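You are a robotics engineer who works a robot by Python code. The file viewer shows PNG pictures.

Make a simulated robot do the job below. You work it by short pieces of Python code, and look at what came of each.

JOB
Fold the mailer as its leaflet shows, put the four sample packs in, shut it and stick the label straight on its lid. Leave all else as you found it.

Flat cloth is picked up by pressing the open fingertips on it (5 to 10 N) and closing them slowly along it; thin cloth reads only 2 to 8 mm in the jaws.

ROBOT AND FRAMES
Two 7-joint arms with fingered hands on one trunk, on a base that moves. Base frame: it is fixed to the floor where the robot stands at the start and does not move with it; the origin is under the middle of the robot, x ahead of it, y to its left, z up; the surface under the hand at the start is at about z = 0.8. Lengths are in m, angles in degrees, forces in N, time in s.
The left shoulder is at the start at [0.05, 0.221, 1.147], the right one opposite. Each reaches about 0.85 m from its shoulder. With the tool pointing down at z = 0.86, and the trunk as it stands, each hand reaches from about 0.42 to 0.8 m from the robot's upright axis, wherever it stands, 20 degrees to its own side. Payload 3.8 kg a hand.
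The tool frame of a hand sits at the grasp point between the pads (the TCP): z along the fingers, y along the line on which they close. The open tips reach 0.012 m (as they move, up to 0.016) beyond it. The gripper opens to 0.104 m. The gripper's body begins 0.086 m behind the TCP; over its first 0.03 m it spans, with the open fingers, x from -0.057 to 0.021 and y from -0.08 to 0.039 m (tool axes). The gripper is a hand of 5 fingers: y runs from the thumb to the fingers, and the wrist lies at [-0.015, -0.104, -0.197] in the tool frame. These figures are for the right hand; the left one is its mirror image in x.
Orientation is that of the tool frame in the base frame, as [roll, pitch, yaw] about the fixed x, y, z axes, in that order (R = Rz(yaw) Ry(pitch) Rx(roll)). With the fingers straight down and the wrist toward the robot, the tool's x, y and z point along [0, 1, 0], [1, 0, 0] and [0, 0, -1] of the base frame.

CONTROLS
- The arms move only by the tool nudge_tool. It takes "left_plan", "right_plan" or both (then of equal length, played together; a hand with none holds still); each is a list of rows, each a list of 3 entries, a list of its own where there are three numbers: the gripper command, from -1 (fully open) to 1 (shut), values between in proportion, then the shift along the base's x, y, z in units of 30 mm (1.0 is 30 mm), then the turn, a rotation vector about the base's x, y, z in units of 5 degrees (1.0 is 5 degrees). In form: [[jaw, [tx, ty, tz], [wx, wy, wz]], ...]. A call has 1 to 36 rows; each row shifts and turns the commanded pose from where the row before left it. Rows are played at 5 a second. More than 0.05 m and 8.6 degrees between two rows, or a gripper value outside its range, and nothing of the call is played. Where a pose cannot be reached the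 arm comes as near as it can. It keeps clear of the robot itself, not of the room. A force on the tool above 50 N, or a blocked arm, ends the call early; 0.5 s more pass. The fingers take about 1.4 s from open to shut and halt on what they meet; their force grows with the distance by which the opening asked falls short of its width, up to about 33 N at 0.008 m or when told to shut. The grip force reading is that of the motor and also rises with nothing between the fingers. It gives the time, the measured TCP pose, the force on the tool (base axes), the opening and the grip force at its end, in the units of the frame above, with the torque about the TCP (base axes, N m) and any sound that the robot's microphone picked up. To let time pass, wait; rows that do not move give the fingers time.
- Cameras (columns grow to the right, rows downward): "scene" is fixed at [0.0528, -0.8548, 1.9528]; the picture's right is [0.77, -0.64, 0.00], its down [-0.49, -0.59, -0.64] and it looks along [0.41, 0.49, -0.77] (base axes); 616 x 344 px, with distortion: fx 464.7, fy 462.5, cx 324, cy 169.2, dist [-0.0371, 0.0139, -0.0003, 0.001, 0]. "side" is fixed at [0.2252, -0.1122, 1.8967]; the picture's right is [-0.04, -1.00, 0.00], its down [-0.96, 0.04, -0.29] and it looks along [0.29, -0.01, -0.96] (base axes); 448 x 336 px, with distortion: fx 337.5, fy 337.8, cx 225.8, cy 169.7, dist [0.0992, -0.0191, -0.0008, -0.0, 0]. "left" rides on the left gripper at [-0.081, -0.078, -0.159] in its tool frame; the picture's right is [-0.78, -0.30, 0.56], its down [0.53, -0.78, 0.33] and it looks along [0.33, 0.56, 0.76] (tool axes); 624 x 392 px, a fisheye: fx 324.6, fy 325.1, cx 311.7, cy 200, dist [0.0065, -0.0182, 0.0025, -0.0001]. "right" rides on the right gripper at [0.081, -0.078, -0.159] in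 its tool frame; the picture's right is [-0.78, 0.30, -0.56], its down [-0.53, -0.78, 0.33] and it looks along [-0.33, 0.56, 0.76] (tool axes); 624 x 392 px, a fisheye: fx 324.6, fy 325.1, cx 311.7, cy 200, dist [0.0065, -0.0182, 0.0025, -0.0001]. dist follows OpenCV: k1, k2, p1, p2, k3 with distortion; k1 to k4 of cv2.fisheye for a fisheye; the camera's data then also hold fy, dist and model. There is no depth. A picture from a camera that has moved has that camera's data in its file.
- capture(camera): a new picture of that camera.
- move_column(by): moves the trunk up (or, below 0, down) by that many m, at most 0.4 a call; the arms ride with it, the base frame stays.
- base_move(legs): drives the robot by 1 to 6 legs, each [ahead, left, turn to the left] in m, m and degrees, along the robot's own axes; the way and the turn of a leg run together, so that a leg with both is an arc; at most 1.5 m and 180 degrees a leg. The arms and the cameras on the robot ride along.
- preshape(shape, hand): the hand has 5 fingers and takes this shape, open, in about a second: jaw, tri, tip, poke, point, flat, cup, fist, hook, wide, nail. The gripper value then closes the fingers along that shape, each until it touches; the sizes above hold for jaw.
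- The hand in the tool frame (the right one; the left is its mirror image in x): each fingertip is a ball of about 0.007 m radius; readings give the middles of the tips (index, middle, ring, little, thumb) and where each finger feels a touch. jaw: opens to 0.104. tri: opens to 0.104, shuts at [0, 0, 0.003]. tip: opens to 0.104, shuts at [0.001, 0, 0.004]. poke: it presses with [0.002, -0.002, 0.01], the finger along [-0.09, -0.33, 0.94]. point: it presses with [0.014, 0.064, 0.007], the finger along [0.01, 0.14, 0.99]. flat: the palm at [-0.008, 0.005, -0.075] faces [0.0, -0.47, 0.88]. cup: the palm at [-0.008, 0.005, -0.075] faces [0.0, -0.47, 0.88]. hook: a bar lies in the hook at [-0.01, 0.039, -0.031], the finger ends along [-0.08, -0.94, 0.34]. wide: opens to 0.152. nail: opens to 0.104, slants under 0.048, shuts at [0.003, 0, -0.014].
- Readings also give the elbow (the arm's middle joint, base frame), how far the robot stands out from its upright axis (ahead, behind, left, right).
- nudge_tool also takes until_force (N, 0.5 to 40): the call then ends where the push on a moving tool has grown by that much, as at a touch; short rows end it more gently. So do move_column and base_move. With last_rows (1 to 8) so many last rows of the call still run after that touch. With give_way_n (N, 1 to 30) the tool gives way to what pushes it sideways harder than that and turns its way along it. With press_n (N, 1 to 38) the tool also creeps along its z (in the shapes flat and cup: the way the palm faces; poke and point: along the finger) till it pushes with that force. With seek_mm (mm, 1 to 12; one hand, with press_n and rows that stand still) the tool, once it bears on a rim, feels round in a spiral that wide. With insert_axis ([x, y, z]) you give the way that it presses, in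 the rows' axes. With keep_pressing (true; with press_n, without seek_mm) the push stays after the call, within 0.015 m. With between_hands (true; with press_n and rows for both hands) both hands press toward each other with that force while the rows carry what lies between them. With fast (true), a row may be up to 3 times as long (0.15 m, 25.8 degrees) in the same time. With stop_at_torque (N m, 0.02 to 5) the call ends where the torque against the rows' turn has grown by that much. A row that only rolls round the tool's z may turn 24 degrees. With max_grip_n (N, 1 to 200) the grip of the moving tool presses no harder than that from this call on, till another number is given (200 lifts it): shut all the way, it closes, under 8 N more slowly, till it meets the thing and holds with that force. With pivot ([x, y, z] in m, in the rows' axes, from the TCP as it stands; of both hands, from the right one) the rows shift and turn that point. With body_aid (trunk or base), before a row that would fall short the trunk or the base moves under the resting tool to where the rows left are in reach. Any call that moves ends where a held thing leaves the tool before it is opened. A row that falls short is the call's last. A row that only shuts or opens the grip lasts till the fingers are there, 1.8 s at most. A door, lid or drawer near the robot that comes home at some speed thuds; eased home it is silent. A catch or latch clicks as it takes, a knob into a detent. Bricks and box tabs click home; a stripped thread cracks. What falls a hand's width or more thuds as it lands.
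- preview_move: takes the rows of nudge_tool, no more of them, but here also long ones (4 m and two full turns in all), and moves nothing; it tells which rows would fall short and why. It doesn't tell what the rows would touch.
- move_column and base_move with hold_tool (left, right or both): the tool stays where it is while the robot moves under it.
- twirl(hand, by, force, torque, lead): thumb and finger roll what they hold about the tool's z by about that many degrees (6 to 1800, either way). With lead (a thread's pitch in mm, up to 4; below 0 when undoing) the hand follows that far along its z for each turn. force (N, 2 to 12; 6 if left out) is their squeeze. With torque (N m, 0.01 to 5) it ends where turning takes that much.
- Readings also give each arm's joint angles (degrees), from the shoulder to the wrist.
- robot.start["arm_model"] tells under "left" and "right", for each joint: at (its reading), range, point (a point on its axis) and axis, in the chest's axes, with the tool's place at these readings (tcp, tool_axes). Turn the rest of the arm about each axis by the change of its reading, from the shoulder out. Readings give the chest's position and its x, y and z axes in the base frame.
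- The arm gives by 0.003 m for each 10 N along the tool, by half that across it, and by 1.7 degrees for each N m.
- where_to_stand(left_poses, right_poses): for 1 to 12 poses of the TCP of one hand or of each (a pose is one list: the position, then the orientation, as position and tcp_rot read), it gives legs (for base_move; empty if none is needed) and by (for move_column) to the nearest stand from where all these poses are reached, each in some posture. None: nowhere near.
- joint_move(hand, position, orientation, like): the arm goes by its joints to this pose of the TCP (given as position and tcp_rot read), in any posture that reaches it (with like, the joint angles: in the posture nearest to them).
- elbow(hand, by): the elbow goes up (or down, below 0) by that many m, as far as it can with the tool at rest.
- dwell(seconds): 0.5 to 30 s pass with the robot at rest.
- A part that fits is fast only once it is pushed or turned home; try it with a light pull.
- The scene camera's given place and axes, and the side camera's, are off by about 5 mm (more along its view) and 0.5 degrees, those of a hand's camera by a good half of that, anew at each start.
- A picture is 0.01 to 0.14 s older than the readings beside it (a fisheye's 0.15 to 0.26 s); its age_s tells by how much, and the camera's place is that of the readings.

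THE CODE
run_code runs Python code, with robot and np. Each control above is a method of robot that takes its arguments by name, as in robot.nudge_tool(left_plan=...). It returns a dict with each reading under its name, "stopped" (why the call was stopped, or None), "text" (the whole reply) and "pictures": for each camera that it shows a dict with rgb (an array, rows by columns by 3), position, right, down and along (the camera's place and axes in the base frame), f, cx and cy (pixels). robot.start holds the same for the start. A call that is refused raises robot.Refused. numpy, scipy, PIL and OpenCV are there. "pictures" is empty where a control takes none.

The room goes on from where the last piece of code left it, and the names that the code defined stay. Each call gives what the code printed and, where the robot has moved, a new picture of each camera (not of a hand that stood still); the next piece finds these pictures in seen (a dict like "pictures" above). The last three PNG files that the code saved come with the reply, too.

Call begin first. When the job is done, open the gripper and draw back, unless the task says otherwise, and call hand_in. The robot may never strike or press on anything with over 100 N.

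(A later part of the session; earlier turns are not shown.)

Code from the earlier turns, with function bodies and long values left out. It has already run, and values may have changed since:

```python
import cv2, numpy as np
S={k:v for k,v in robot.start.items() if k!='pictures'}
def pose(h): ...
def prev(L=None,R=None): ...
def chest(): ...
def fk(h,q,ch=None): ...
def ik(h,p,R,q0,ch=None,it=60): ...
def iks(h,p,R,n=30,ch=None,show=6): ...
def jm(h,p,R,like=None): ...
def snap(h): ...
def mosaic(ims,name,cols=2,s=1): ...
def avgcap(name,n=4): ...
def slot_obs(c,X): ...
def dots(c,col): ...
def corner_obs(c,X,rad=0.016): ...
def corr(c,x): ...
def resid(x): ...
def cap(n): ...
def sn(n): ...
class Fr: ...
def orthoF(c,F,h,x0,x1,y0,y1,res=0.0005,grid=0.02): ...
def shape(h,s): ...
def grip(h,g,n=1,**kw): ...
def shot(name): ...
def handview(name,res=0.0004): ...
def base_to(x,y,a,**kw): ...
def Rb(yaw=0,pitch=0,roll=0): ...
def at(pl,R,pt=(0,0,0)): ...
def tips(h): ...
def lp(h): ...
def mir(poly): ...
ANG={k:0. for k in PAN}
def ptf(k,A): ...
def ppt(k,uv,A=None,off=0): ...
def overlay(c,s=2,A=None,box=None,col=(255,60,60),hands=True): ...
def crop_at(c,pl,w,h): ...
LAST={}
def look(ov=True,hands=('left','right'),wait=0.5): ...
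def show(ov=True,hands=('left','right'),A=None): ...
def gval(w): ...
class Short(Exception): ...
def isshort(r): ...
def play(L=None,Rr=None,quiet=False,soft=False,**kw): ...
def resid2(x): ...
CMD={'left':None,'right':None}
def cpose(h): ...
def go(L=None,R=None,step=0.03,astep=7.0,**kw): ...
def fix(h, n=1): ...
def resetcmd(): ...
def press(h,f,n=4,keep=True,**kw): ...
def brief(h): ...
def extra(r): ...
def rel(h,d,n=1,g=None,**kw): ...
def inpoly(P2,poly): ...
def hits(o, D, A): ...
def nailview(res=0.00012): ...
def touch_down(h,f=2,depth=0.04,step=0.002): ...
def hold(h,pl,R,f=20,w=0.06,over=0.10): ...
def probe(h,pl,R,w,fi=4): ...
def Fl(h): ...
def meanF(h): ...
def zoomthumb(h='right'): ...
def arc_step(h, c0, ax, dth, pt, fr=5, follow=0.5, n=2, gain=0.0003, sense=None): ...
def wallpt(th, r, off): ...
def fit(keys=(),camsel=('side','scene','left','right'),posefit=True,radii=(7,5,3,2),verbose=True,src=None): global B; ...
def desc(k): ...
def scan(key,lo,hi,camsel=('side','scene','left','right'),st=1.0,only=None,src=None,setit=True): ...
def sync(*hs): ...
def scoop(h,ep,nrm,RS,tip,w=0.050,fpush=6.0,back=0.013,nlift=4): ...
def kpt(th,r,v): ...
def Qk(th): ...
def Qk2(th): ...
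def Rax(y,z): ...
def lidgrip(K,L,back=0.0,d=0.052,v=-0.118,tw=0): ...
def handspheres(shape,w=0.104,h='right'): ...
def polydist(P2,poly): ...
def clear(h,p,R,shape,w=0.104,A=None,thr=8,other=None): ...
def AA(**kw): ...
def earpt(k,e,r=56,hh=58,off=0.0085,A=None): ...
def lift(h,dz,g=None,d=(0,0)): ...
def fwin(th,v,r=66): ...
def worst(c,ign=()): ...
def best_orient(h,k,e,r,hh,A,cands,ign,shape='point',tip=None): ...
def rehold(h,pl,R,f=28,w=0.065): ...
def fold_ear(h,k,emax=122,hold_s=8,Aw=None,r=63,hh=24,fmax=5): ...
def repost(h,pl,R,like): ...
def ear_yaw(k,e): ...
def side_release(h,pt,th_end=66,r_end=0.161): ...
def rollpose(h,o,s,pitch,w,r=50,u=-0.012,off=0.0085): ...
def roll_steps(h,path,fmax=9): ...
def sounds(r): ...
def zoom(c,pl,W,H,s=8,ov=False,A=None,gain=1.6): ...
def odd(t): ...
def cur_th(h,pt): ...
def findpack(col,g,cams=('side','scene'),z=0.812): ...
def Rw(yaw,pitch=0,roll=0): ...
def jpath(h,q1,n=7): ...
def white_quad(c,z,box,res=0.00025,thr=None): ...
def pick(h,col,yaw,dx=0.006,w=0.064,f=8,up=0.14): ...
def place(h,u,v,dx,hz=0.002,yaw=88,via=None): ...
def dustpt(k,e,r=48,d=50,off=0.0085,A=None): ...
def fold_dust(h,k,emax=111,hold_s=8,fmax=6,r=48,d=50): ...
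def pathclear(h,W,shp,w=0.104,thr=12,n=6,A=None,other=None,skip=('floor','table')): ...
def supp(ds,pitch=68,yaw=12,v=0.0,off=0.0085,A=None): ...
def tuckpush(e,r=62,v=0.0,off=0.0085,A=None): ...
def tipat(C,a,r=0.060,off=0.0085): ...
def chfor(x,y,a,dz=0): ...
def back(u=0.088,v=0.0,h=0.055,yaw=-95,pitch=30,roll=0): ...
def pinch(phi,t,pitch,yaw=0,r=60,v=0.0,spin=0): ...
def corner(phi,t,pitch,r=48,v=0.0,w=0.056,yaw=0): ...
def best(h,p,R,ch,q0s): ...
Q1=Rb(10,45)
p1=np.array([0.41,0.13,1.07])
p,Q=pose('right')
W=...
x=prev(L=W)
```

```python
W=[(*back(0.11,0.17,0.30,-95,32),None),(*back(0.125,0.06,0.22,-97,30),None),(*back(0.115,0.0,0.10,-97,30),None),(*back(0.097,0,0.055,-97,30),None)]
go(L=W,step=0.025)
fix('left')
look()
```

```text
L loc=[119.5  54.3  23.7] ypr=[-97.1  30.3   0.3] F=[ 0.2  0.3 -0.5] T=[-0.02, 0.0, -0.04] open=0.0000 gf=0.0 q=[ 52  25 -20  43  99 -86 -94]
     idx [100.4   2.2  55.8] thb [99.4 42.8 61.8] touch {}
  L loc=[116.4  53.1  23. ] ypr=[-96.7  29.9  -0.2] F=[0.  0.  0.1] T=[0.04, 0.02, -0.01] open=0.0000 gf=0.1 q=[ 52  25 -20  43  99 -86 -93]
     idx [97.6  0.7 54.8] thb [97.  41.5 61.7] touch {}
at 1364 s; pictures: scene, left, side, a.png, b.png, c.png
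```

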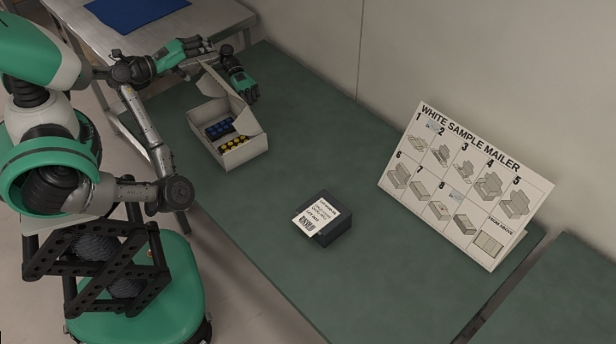

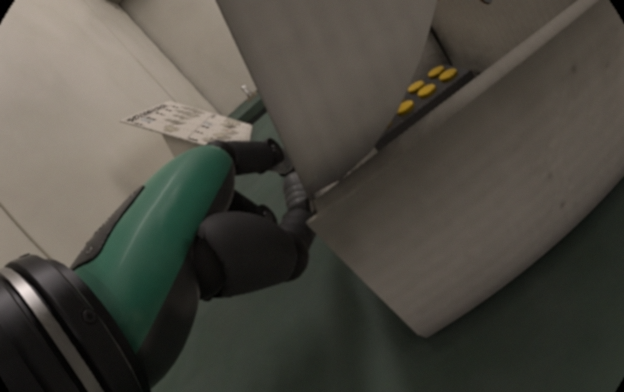

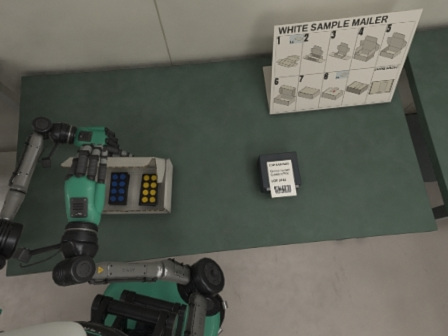

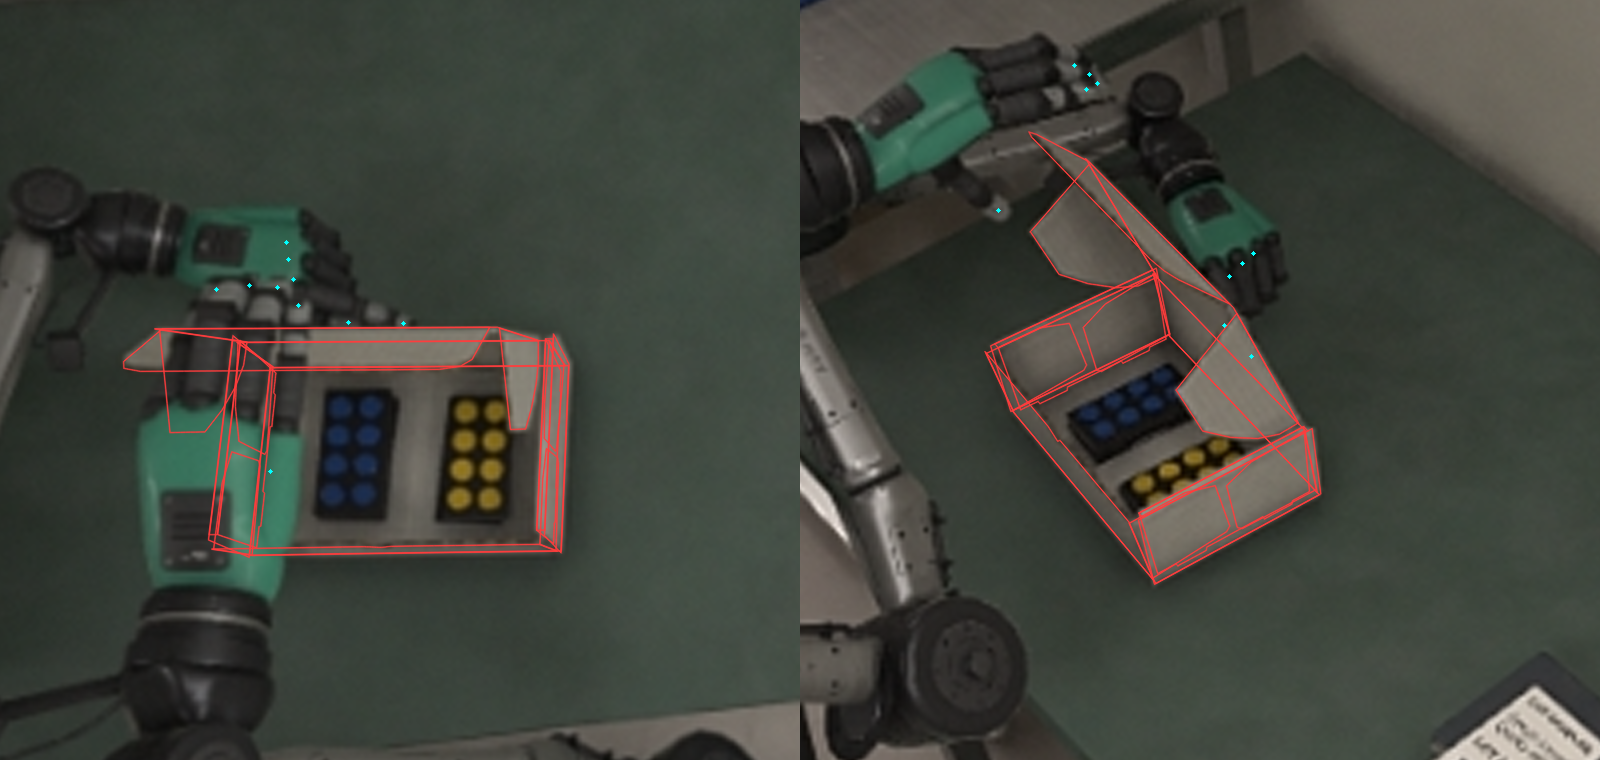

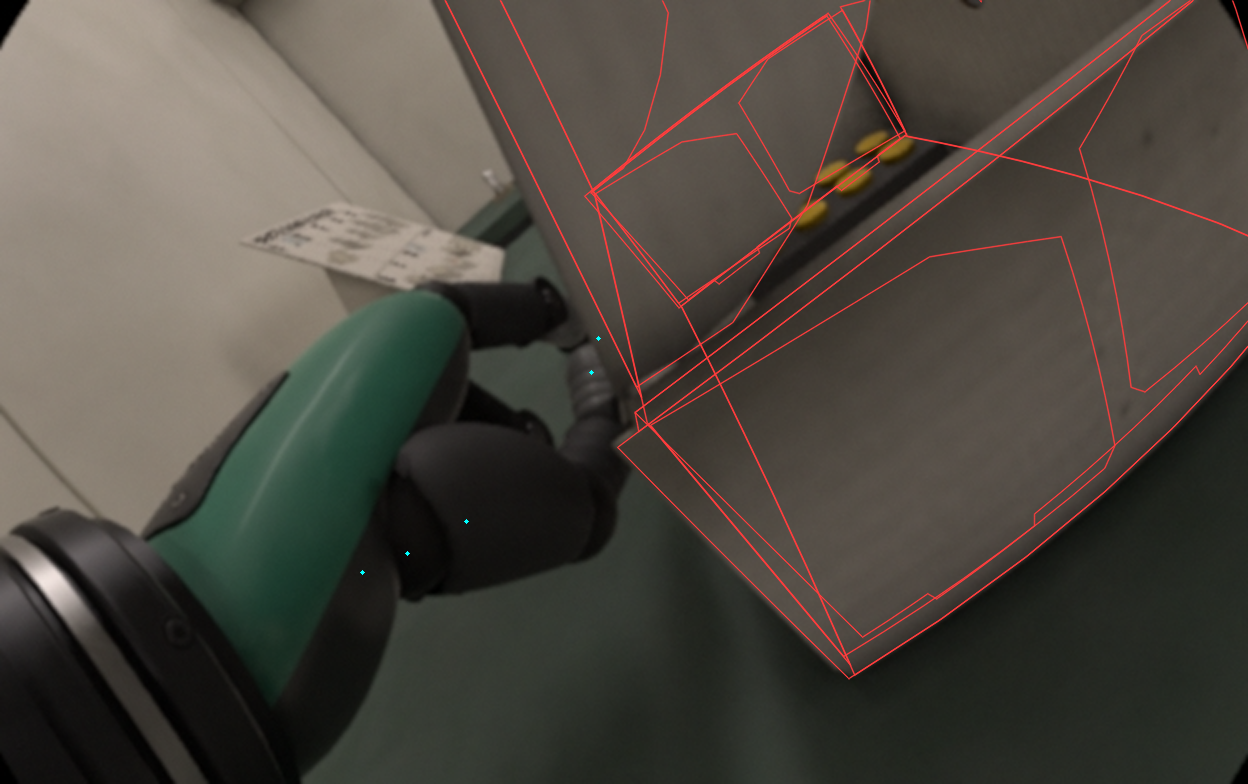

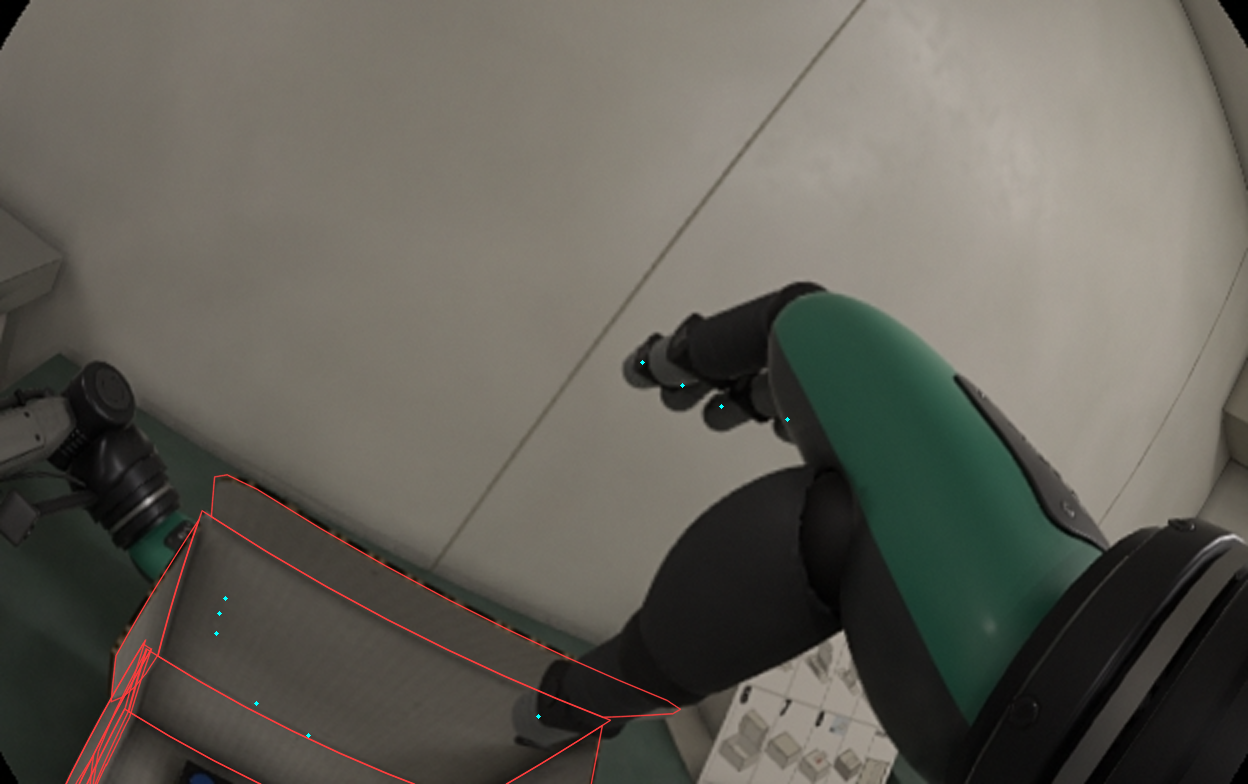

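```python
go(L=[(*back(0.0865,0,0.055,-97,30),None)],step=0.003)
def pinch(phi,t,pitch,r=58,v=0.0):
    A=AA(lid=phi,tuck=t); Q=Rb(0,pitch)
    return at(ppt('tuck',[310+r,v*1000],A,0),Q,[-0.002,0,0.003]),Q
ph0,t0=ANG['lid'],ANG['tuck']
W=[(*pinch(ph0,t0,44,r=100),gval(0.04)),(*pinch(ph0,t0,44),gval(0.04))]
print(clear('right',*pinch(ph0,t0,44),'jaw',0.04,thr=20))
for t,pt in[(45,58),(70,76),(93,92)]: print(t,clear('right',*pinch(ph0+2,t,pt),'jaw',0.003,A=AA(lid=ph0+2,tuck=t),thr=8))
x=prev(R=W+[(*pinch(ph0+2,t,pt),None) for t,pt in[(45,58),(70,76),(93,92)]])
if 'would fall short' not in x['text']:
    go(R=W[:1],step=0.015); go(R=W[1:],step=0.01,until_force=3); fix('right'); look()
```

```text
L loc=[105.2  53.9  22. ] ypr=[-96.7  29.9  -0.2] F=[ 0.9 -0.4  0.9] T=[-0.01, 0.05, 0.03] open=0.0000 gf=0.1 q=[ 48  26 -20  50  99 -86 -91]
     idx [86.4  1.4 53.8] thb [85.4 42.7 60.7] touch {'T': [78, 42, 60]}
{'itip-tuck': 19, 'mtip-tuck': 19, 'rtip-tuck': 19, 'ltip-tuck': 18, 'Ttip-tuck': 19}
45 {'i-tuck': 8, 'itip-tuck': 0, 'mtip-tuck': 0, 'rtip-tuck': 1, 'ltip-tuck': 2, 'Ttip-tuck': 0}
70 {'itip-tuck': 0, 'mtip-tuck': 0, 'rtip-tuck': 1, 'ltip-tuck': 4, 'T-tuck': 8, 'Ttip-tuck': 0}
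93 {'itip-tuck': 0, 'mtip-tuck': 0, 'rtip-tuck': 1, 'ltip-tuck': 6, 'T-tuck': 7, 'Ttip-tuck': 0}
every row is in reach
right fingertips at the last pose, as now bent (base frame): [[0.474, 0.195, 1.063], [0.475, 0.178, 1.065], [0.47, 0.162, 1.065], [0.451, 0.147, 1.062], [0.477, 0.189, 0.947]]
  R loc=[-33.5   3.2 303.3] ypr=[ 0.2 44.1 -0. ] F=[-0.4  0.4 -1.2] T=[0.01, -0.03, 0.01] open=0.0425 gf=0.1 q=[ 48   2 -58 127 -23 -90  44]
     idx [-10.4   8.6 320.2] thb [-52.1   3.7 280.9] touch {}
  R loc=[ -6.3   1.6 273.8] ypr=[ 0.3 44.1 -0. ] F=[ 0.  -0.6  0.2] T=[0.02, 0.02, 0.0] open=0.0405 gf=0.0 q=[ 47   5 -59 123 -23 -83  48]
     idx [ 15.5   7.9 289.7] thb [-23.4   1.2 252.6] touch {}
  R loc=[ -4.5   2.5 273.7] ypr=[-0.2 44.1 -0. ] F=[ 0.2  0.2 -0.5] T=[0.0, 0.01, -0.03] open=0.0405 gf=0.1 q=[ 47   4 -59 122 -24 -84  48]
     idx [ 17.3   8.6 289.6] thb [-21.7   2.2 252.5] touch {}
at 1370 s; pictures: scene, right, left, side, a.png, b.png, c.png
```

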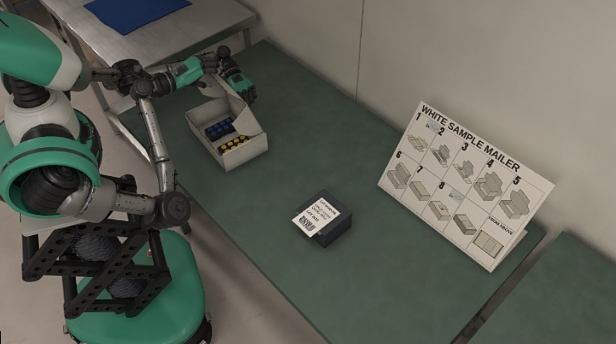

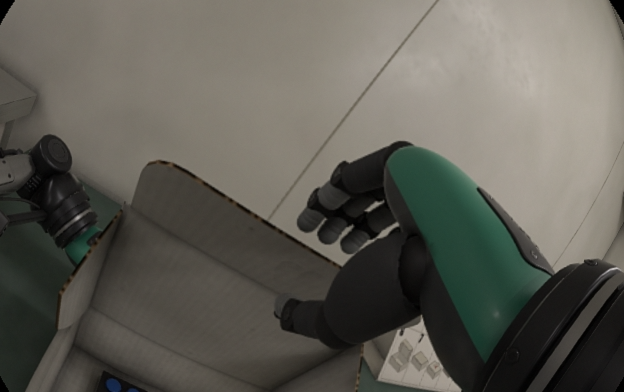

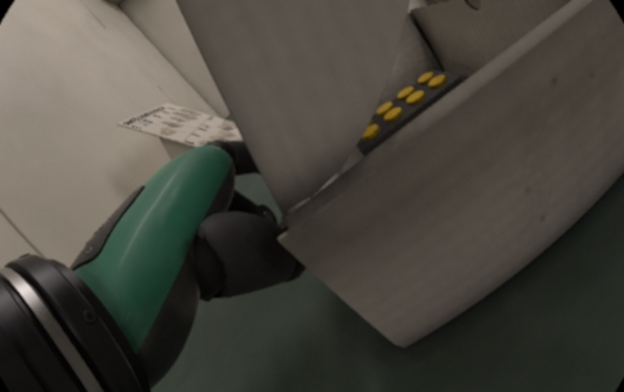

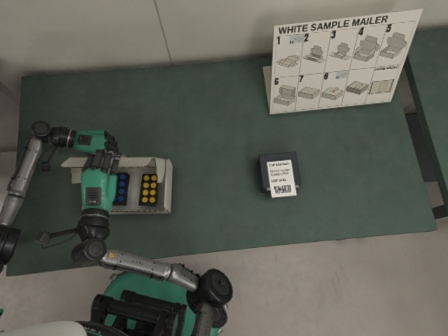

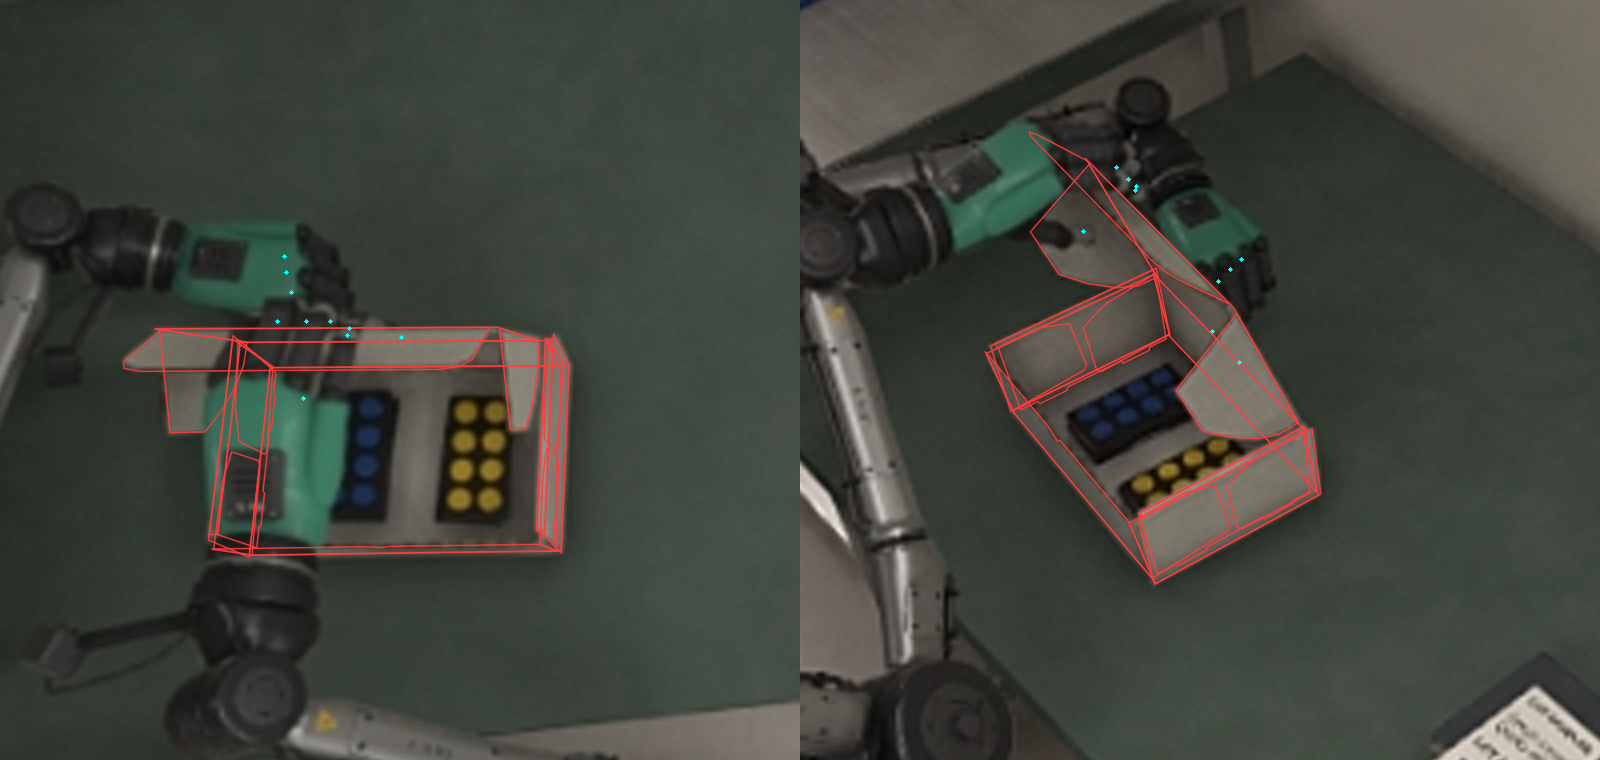

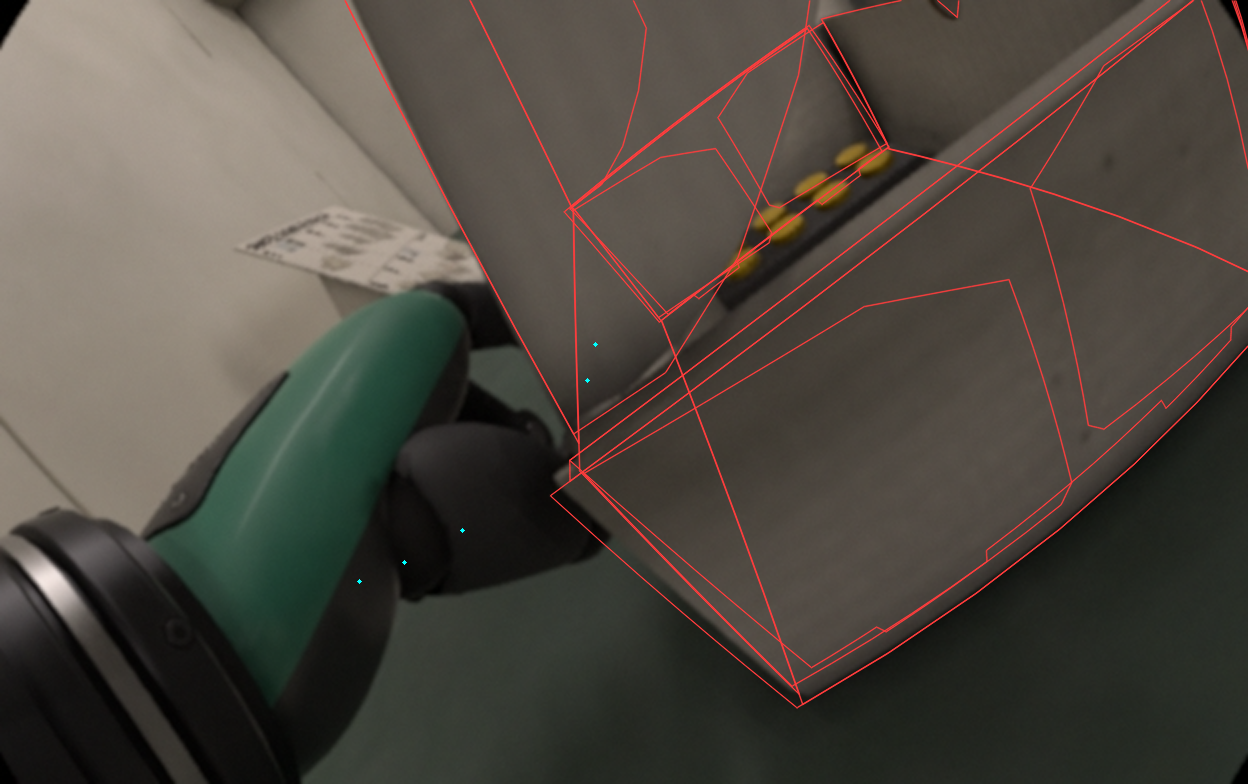

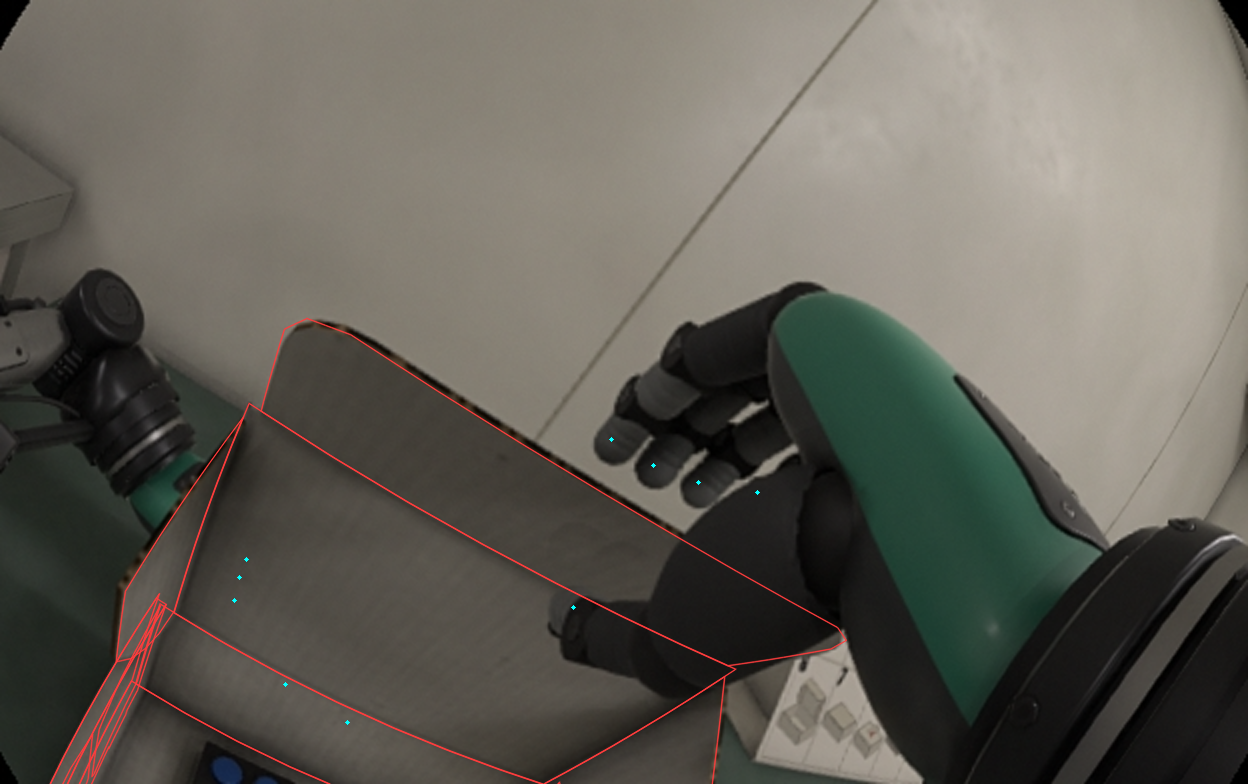

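```python
go(R=[(*pinch(ph0,t0,44,v=0.015),None)],step=0.01,quiet=True)
grip('right',1,3,max_grip_n=20)
def tstate(r=58):
    tp=tips('right'); m=(tp[4]+(tp[0]+tp[1])/2)/2*1000; H=ppt('lid',[156,0],AA(lid=0))*1000; H=ppt('lid',[156,0],ANG)*1000
    H=ppt('lid',[156,0],ANG)*1000; d=m-H; D=np.hypot(d[0],d[2]); t=np.degrees(np.arccos(np.clip((D**2-154**2-r**2)/(2*154*r),-1,1)))
    ph=np.degrees(np.arctan2(-d[0],d[2])-np.arctan2(r*np.sin(np.radians(t)),154+r*np.cos(np.radians(t))))
    print('  hinge',np.round(H),'pinch',np.round(m),'t=%.1f lid(total)=%.1f'%(t,ph))
tstate()
W=[(*pinch(ph0+min(3,(t-t0)/5),t,np.interp(t,[25,93],[44,92]),v=0.015),None,1) for t in np.arange(28,53,3)]
go(R=W); sync(); brief('left'); brief('right'); tstate(); look(wait=0)
```

```text
R loc=[ -3.9  17.2 274.6] ypr=[ 0.3 44.  -0.1] F=[-0.8  2.5  1. ] T=[-0.12, 0.03, 0.15] open=0.0000 gf=20.0 q=[ 47   2 -60 120 -25 -84  48]
     idx [  2.   18.9 274.4] thb [ -5.6  15.9 267.4] touch {'i': [-1, 19, 272], 'm': [-1, 6, 274], 'r': [-4, -11, 275], 'l': [-11, -27, 285], 'T': [-2, 16, 270]}
  hinge [75.  0. 78.] pinch [ -2.  14. 271.] t=26.4 lid(total)=14.6
  R loc=[-30.4  15.9 249.3] ypr=[ 0.6 63.4 -0.9] F=[-4.6 -1.5  6.6] T=[-0.06, -0.01, -0.03] open=0.0000 gf=19.7 q=[ 41  13 -73 122 -53 -73  67]
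     idx [-24.2  26.8 251.4] thb [-30.5  17.4 241.6] touch {'i': [-25, 26, 248], 'm': [-28, 5, 250], 'r': [-30, -12, 249], 'l': [-41, -27, 255], 'T': [-29, 17, 246]}
  L loc=[104.1  53.8  21.5] ypr=[-96.9  29.8  -0.1] F=[ 1.5  1.1 -0.4] T=[0.01, 0.05, 0.06] open=0.0000 gf=0.0 q=[ 48  26 -20  50  99 -86 -91]
     idx [83.9  1.8 53.1] thb [85.1 43.2 60.7] touch {'i': [78, 2, 52], 'T': [79, 43, 61]}
  R loc=[-30.1  14.4 249.8] ypr=[-0.  63.4 -0.2] F=[-3.  -3.7  6.8] T=[0.06, -0.05, -0.11] open=0.0000 gf=19.6 q=[ 41  13 -73 122 -53 -73  67]
     idx [-24.2  27.  250.9] thb [-30.8  16.9 241.3] touch {'i': [-25, 27, 247], 'm': [-28, 4, 249], 'r': [-29, -12, 250], 'l': [-41, -28, 254], 'T': [-29, 16, 246]}
  hinge [75.  0. 78.] pinch [-28.  16. 247.] t=49.1 lid(total)=18.5
at 1376 s; pictures: scene, right, side, a.png, b.png, c.png
```

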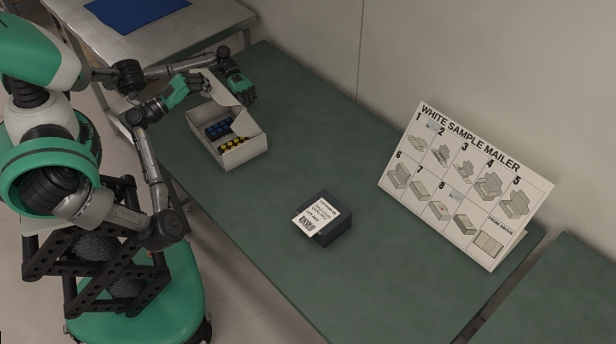

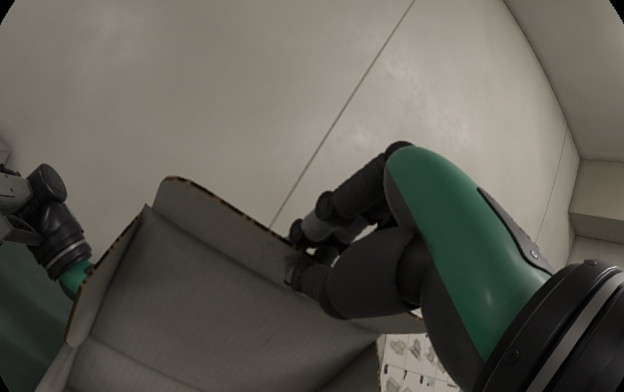

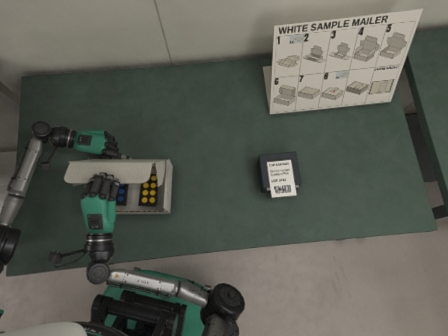

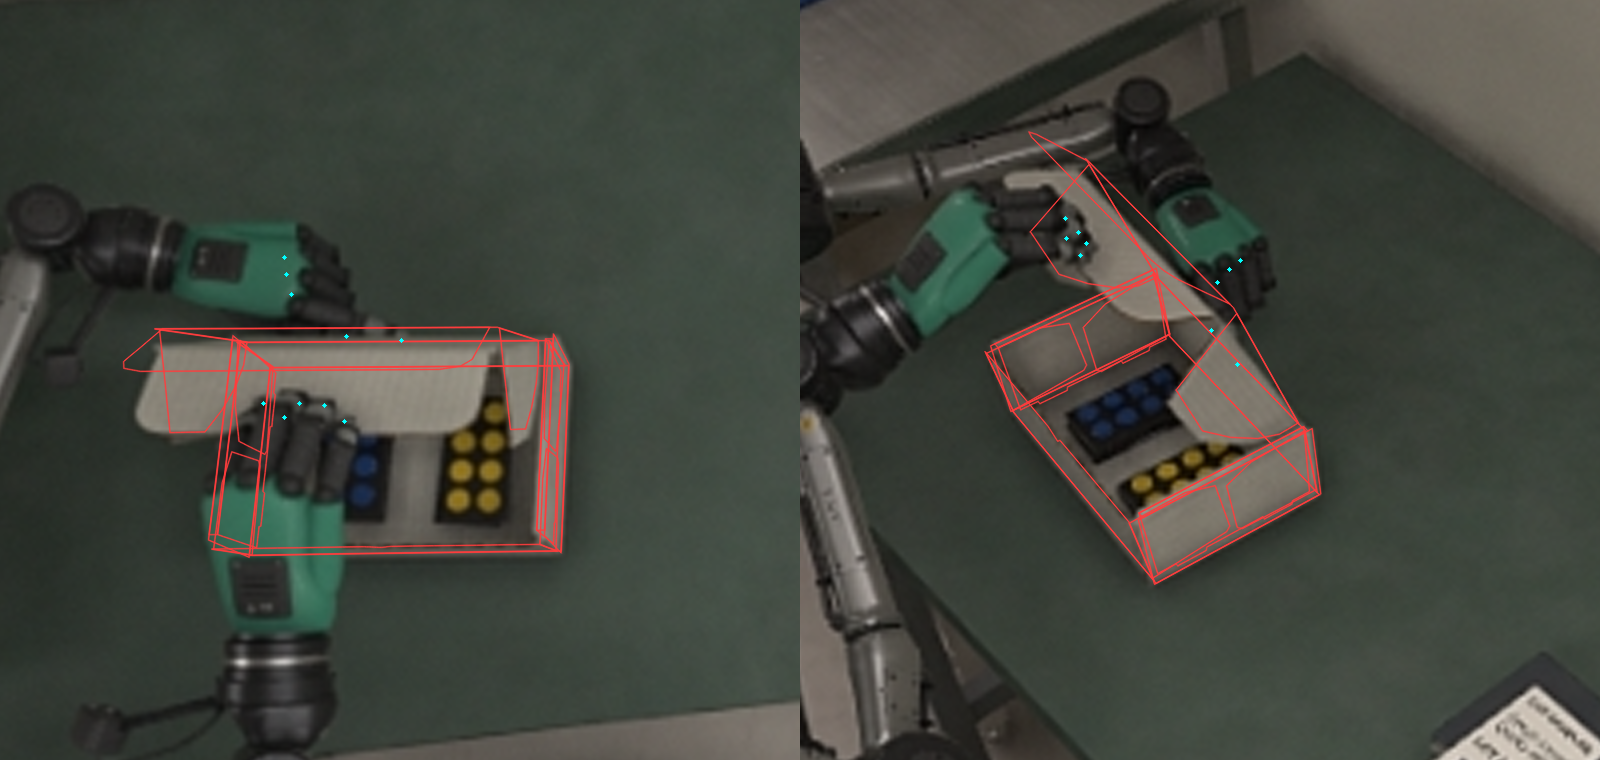

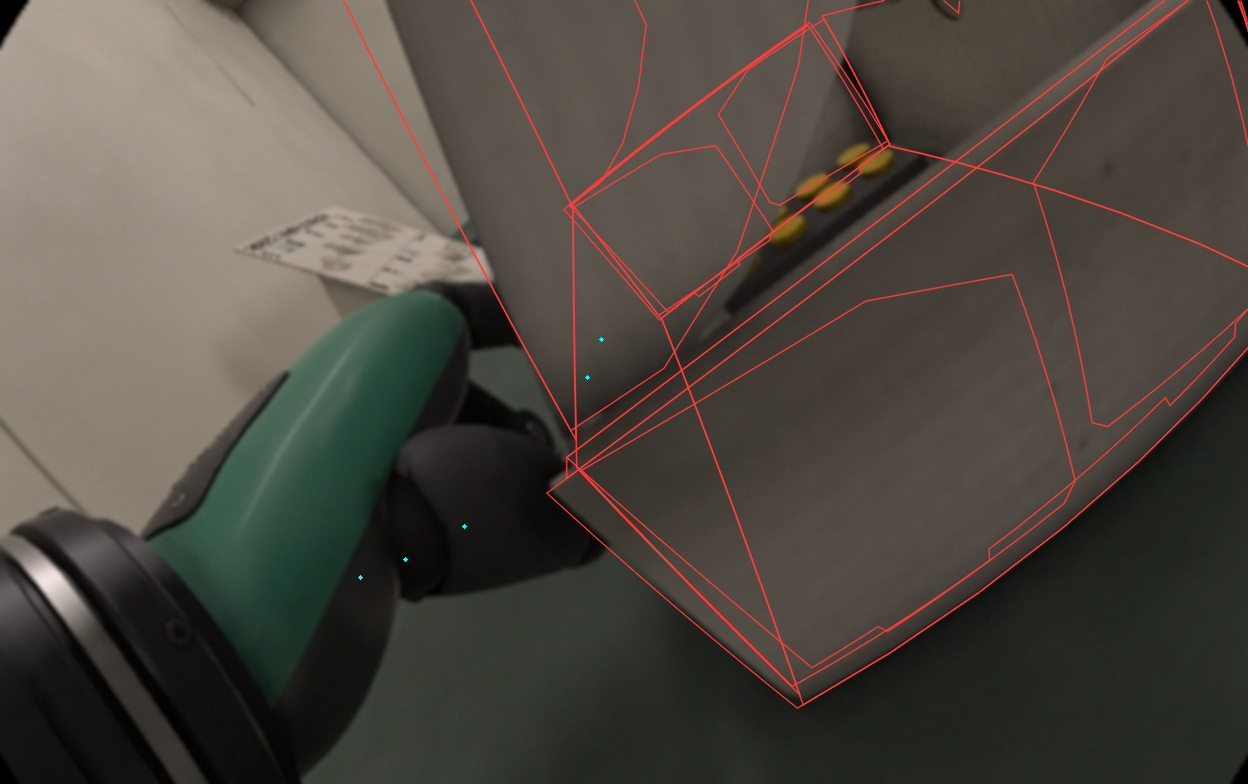

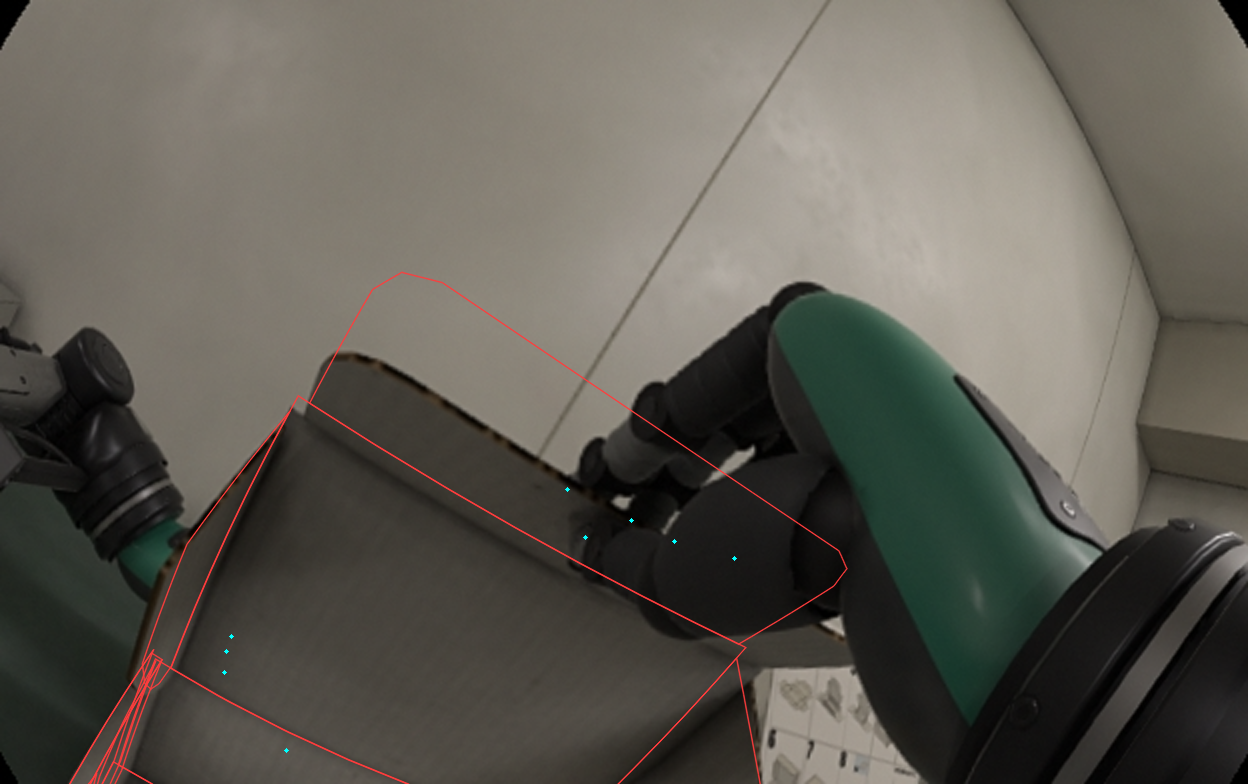

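```python
grip('right',1,2,max_grip_n=12)
W=[(*pinch(ph0+2,t,np.interp(t,[25,93],[44,92]),v=0.013),None,1) for t in np.arange(56,93,4)]
go(R=W); sync(); brief('left'); brief('right'); tstate(); 
for n in ('side','scene','left','right'): LAST[n]=cap(n)
ANG['lid']=17; ANG['tuck']=88
scan('lid',5,35,only=['lid','dL','dR']); scan('tuck',60,110); show()
```

```text
R loc=[-31.   16.5 247.6] ypr=[ 0.4 63.4 -0.4] F=[-2.9  1.4  5.9] T=[-0.04, -0.01, 0.03] open=0.0000 gf=12.1 q=[ 41  13 -73 122 -53 -72  67]
     idx [-23.8  22.5 250.4] thb [-32.4  16.  240.2] touch {'i': [-27, 22, 246], 'm': [-26, 6, 247], 'r': [-30, -12, 247], 'l': [-42, -25, 253], 'T': [-29, 15, 244]}
  R loc=[-28.2  14.4 208.2] ypr=[-159.8   88.8  160. ] F=[-3.4  1.2  4.7] T=[-0.02, -0.14, 0.02] open=0.0000 gf=11.7 q=[ 41  15 -84 101 -94 -74 104]
     idx [-23.5  21.6 213.9] thb [-24.7  14.2 200.6] touch {'i': [-22, 21, 210], 'm': [-23, 3, 209], 'r': [-26, -13, 209], 'T': [-27, 14, 205]}
  L loc=[105.2  53.7  22.5] ypr=[-96.6  29.9  -0.2] F=[ 2.8 -0.7  0.6] T=[0.02, 0.05, 0.08] open=0.0960 gf=0.0 q=[ 48  26 -20  50  99 -86 -90]
     idx [85.1  1.8 53.1] thb [85.4 43.1 60.9] touch {'i': [80, 3, 53], 'T': [79, 43, 62]}
  R loc=[-28.2  14.4 208.2] ypr=[-161.4   88.7  161.6] F=[-4.   2.2  4.3] T=[-0.02, -0.14, 0.02] open=0.0000 gf=12.1 q=[ 41  15 -84 101 -94 -74 104]
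     idx [-23.5  21.6 213.9] thb [-24.7  14.2 200.6] touch {'i': [-23, 20, 211], 'm': [-23, 4, 209], 'r': [-26, -14, 209], 'T': [-27, 14, 205]}
  hinge [75.  0. 78.] pinch [-25.  13. 208.] t=91.4 lid(total)=16.7
scan lid [(15.0, 22.4)]
scan tuck [(92.0, 22.6), (97.0, 22.1), (85.0, 19.6)]
at 1380 s; pictures: scene, right, left, side, a.png, b.png, c.png
```

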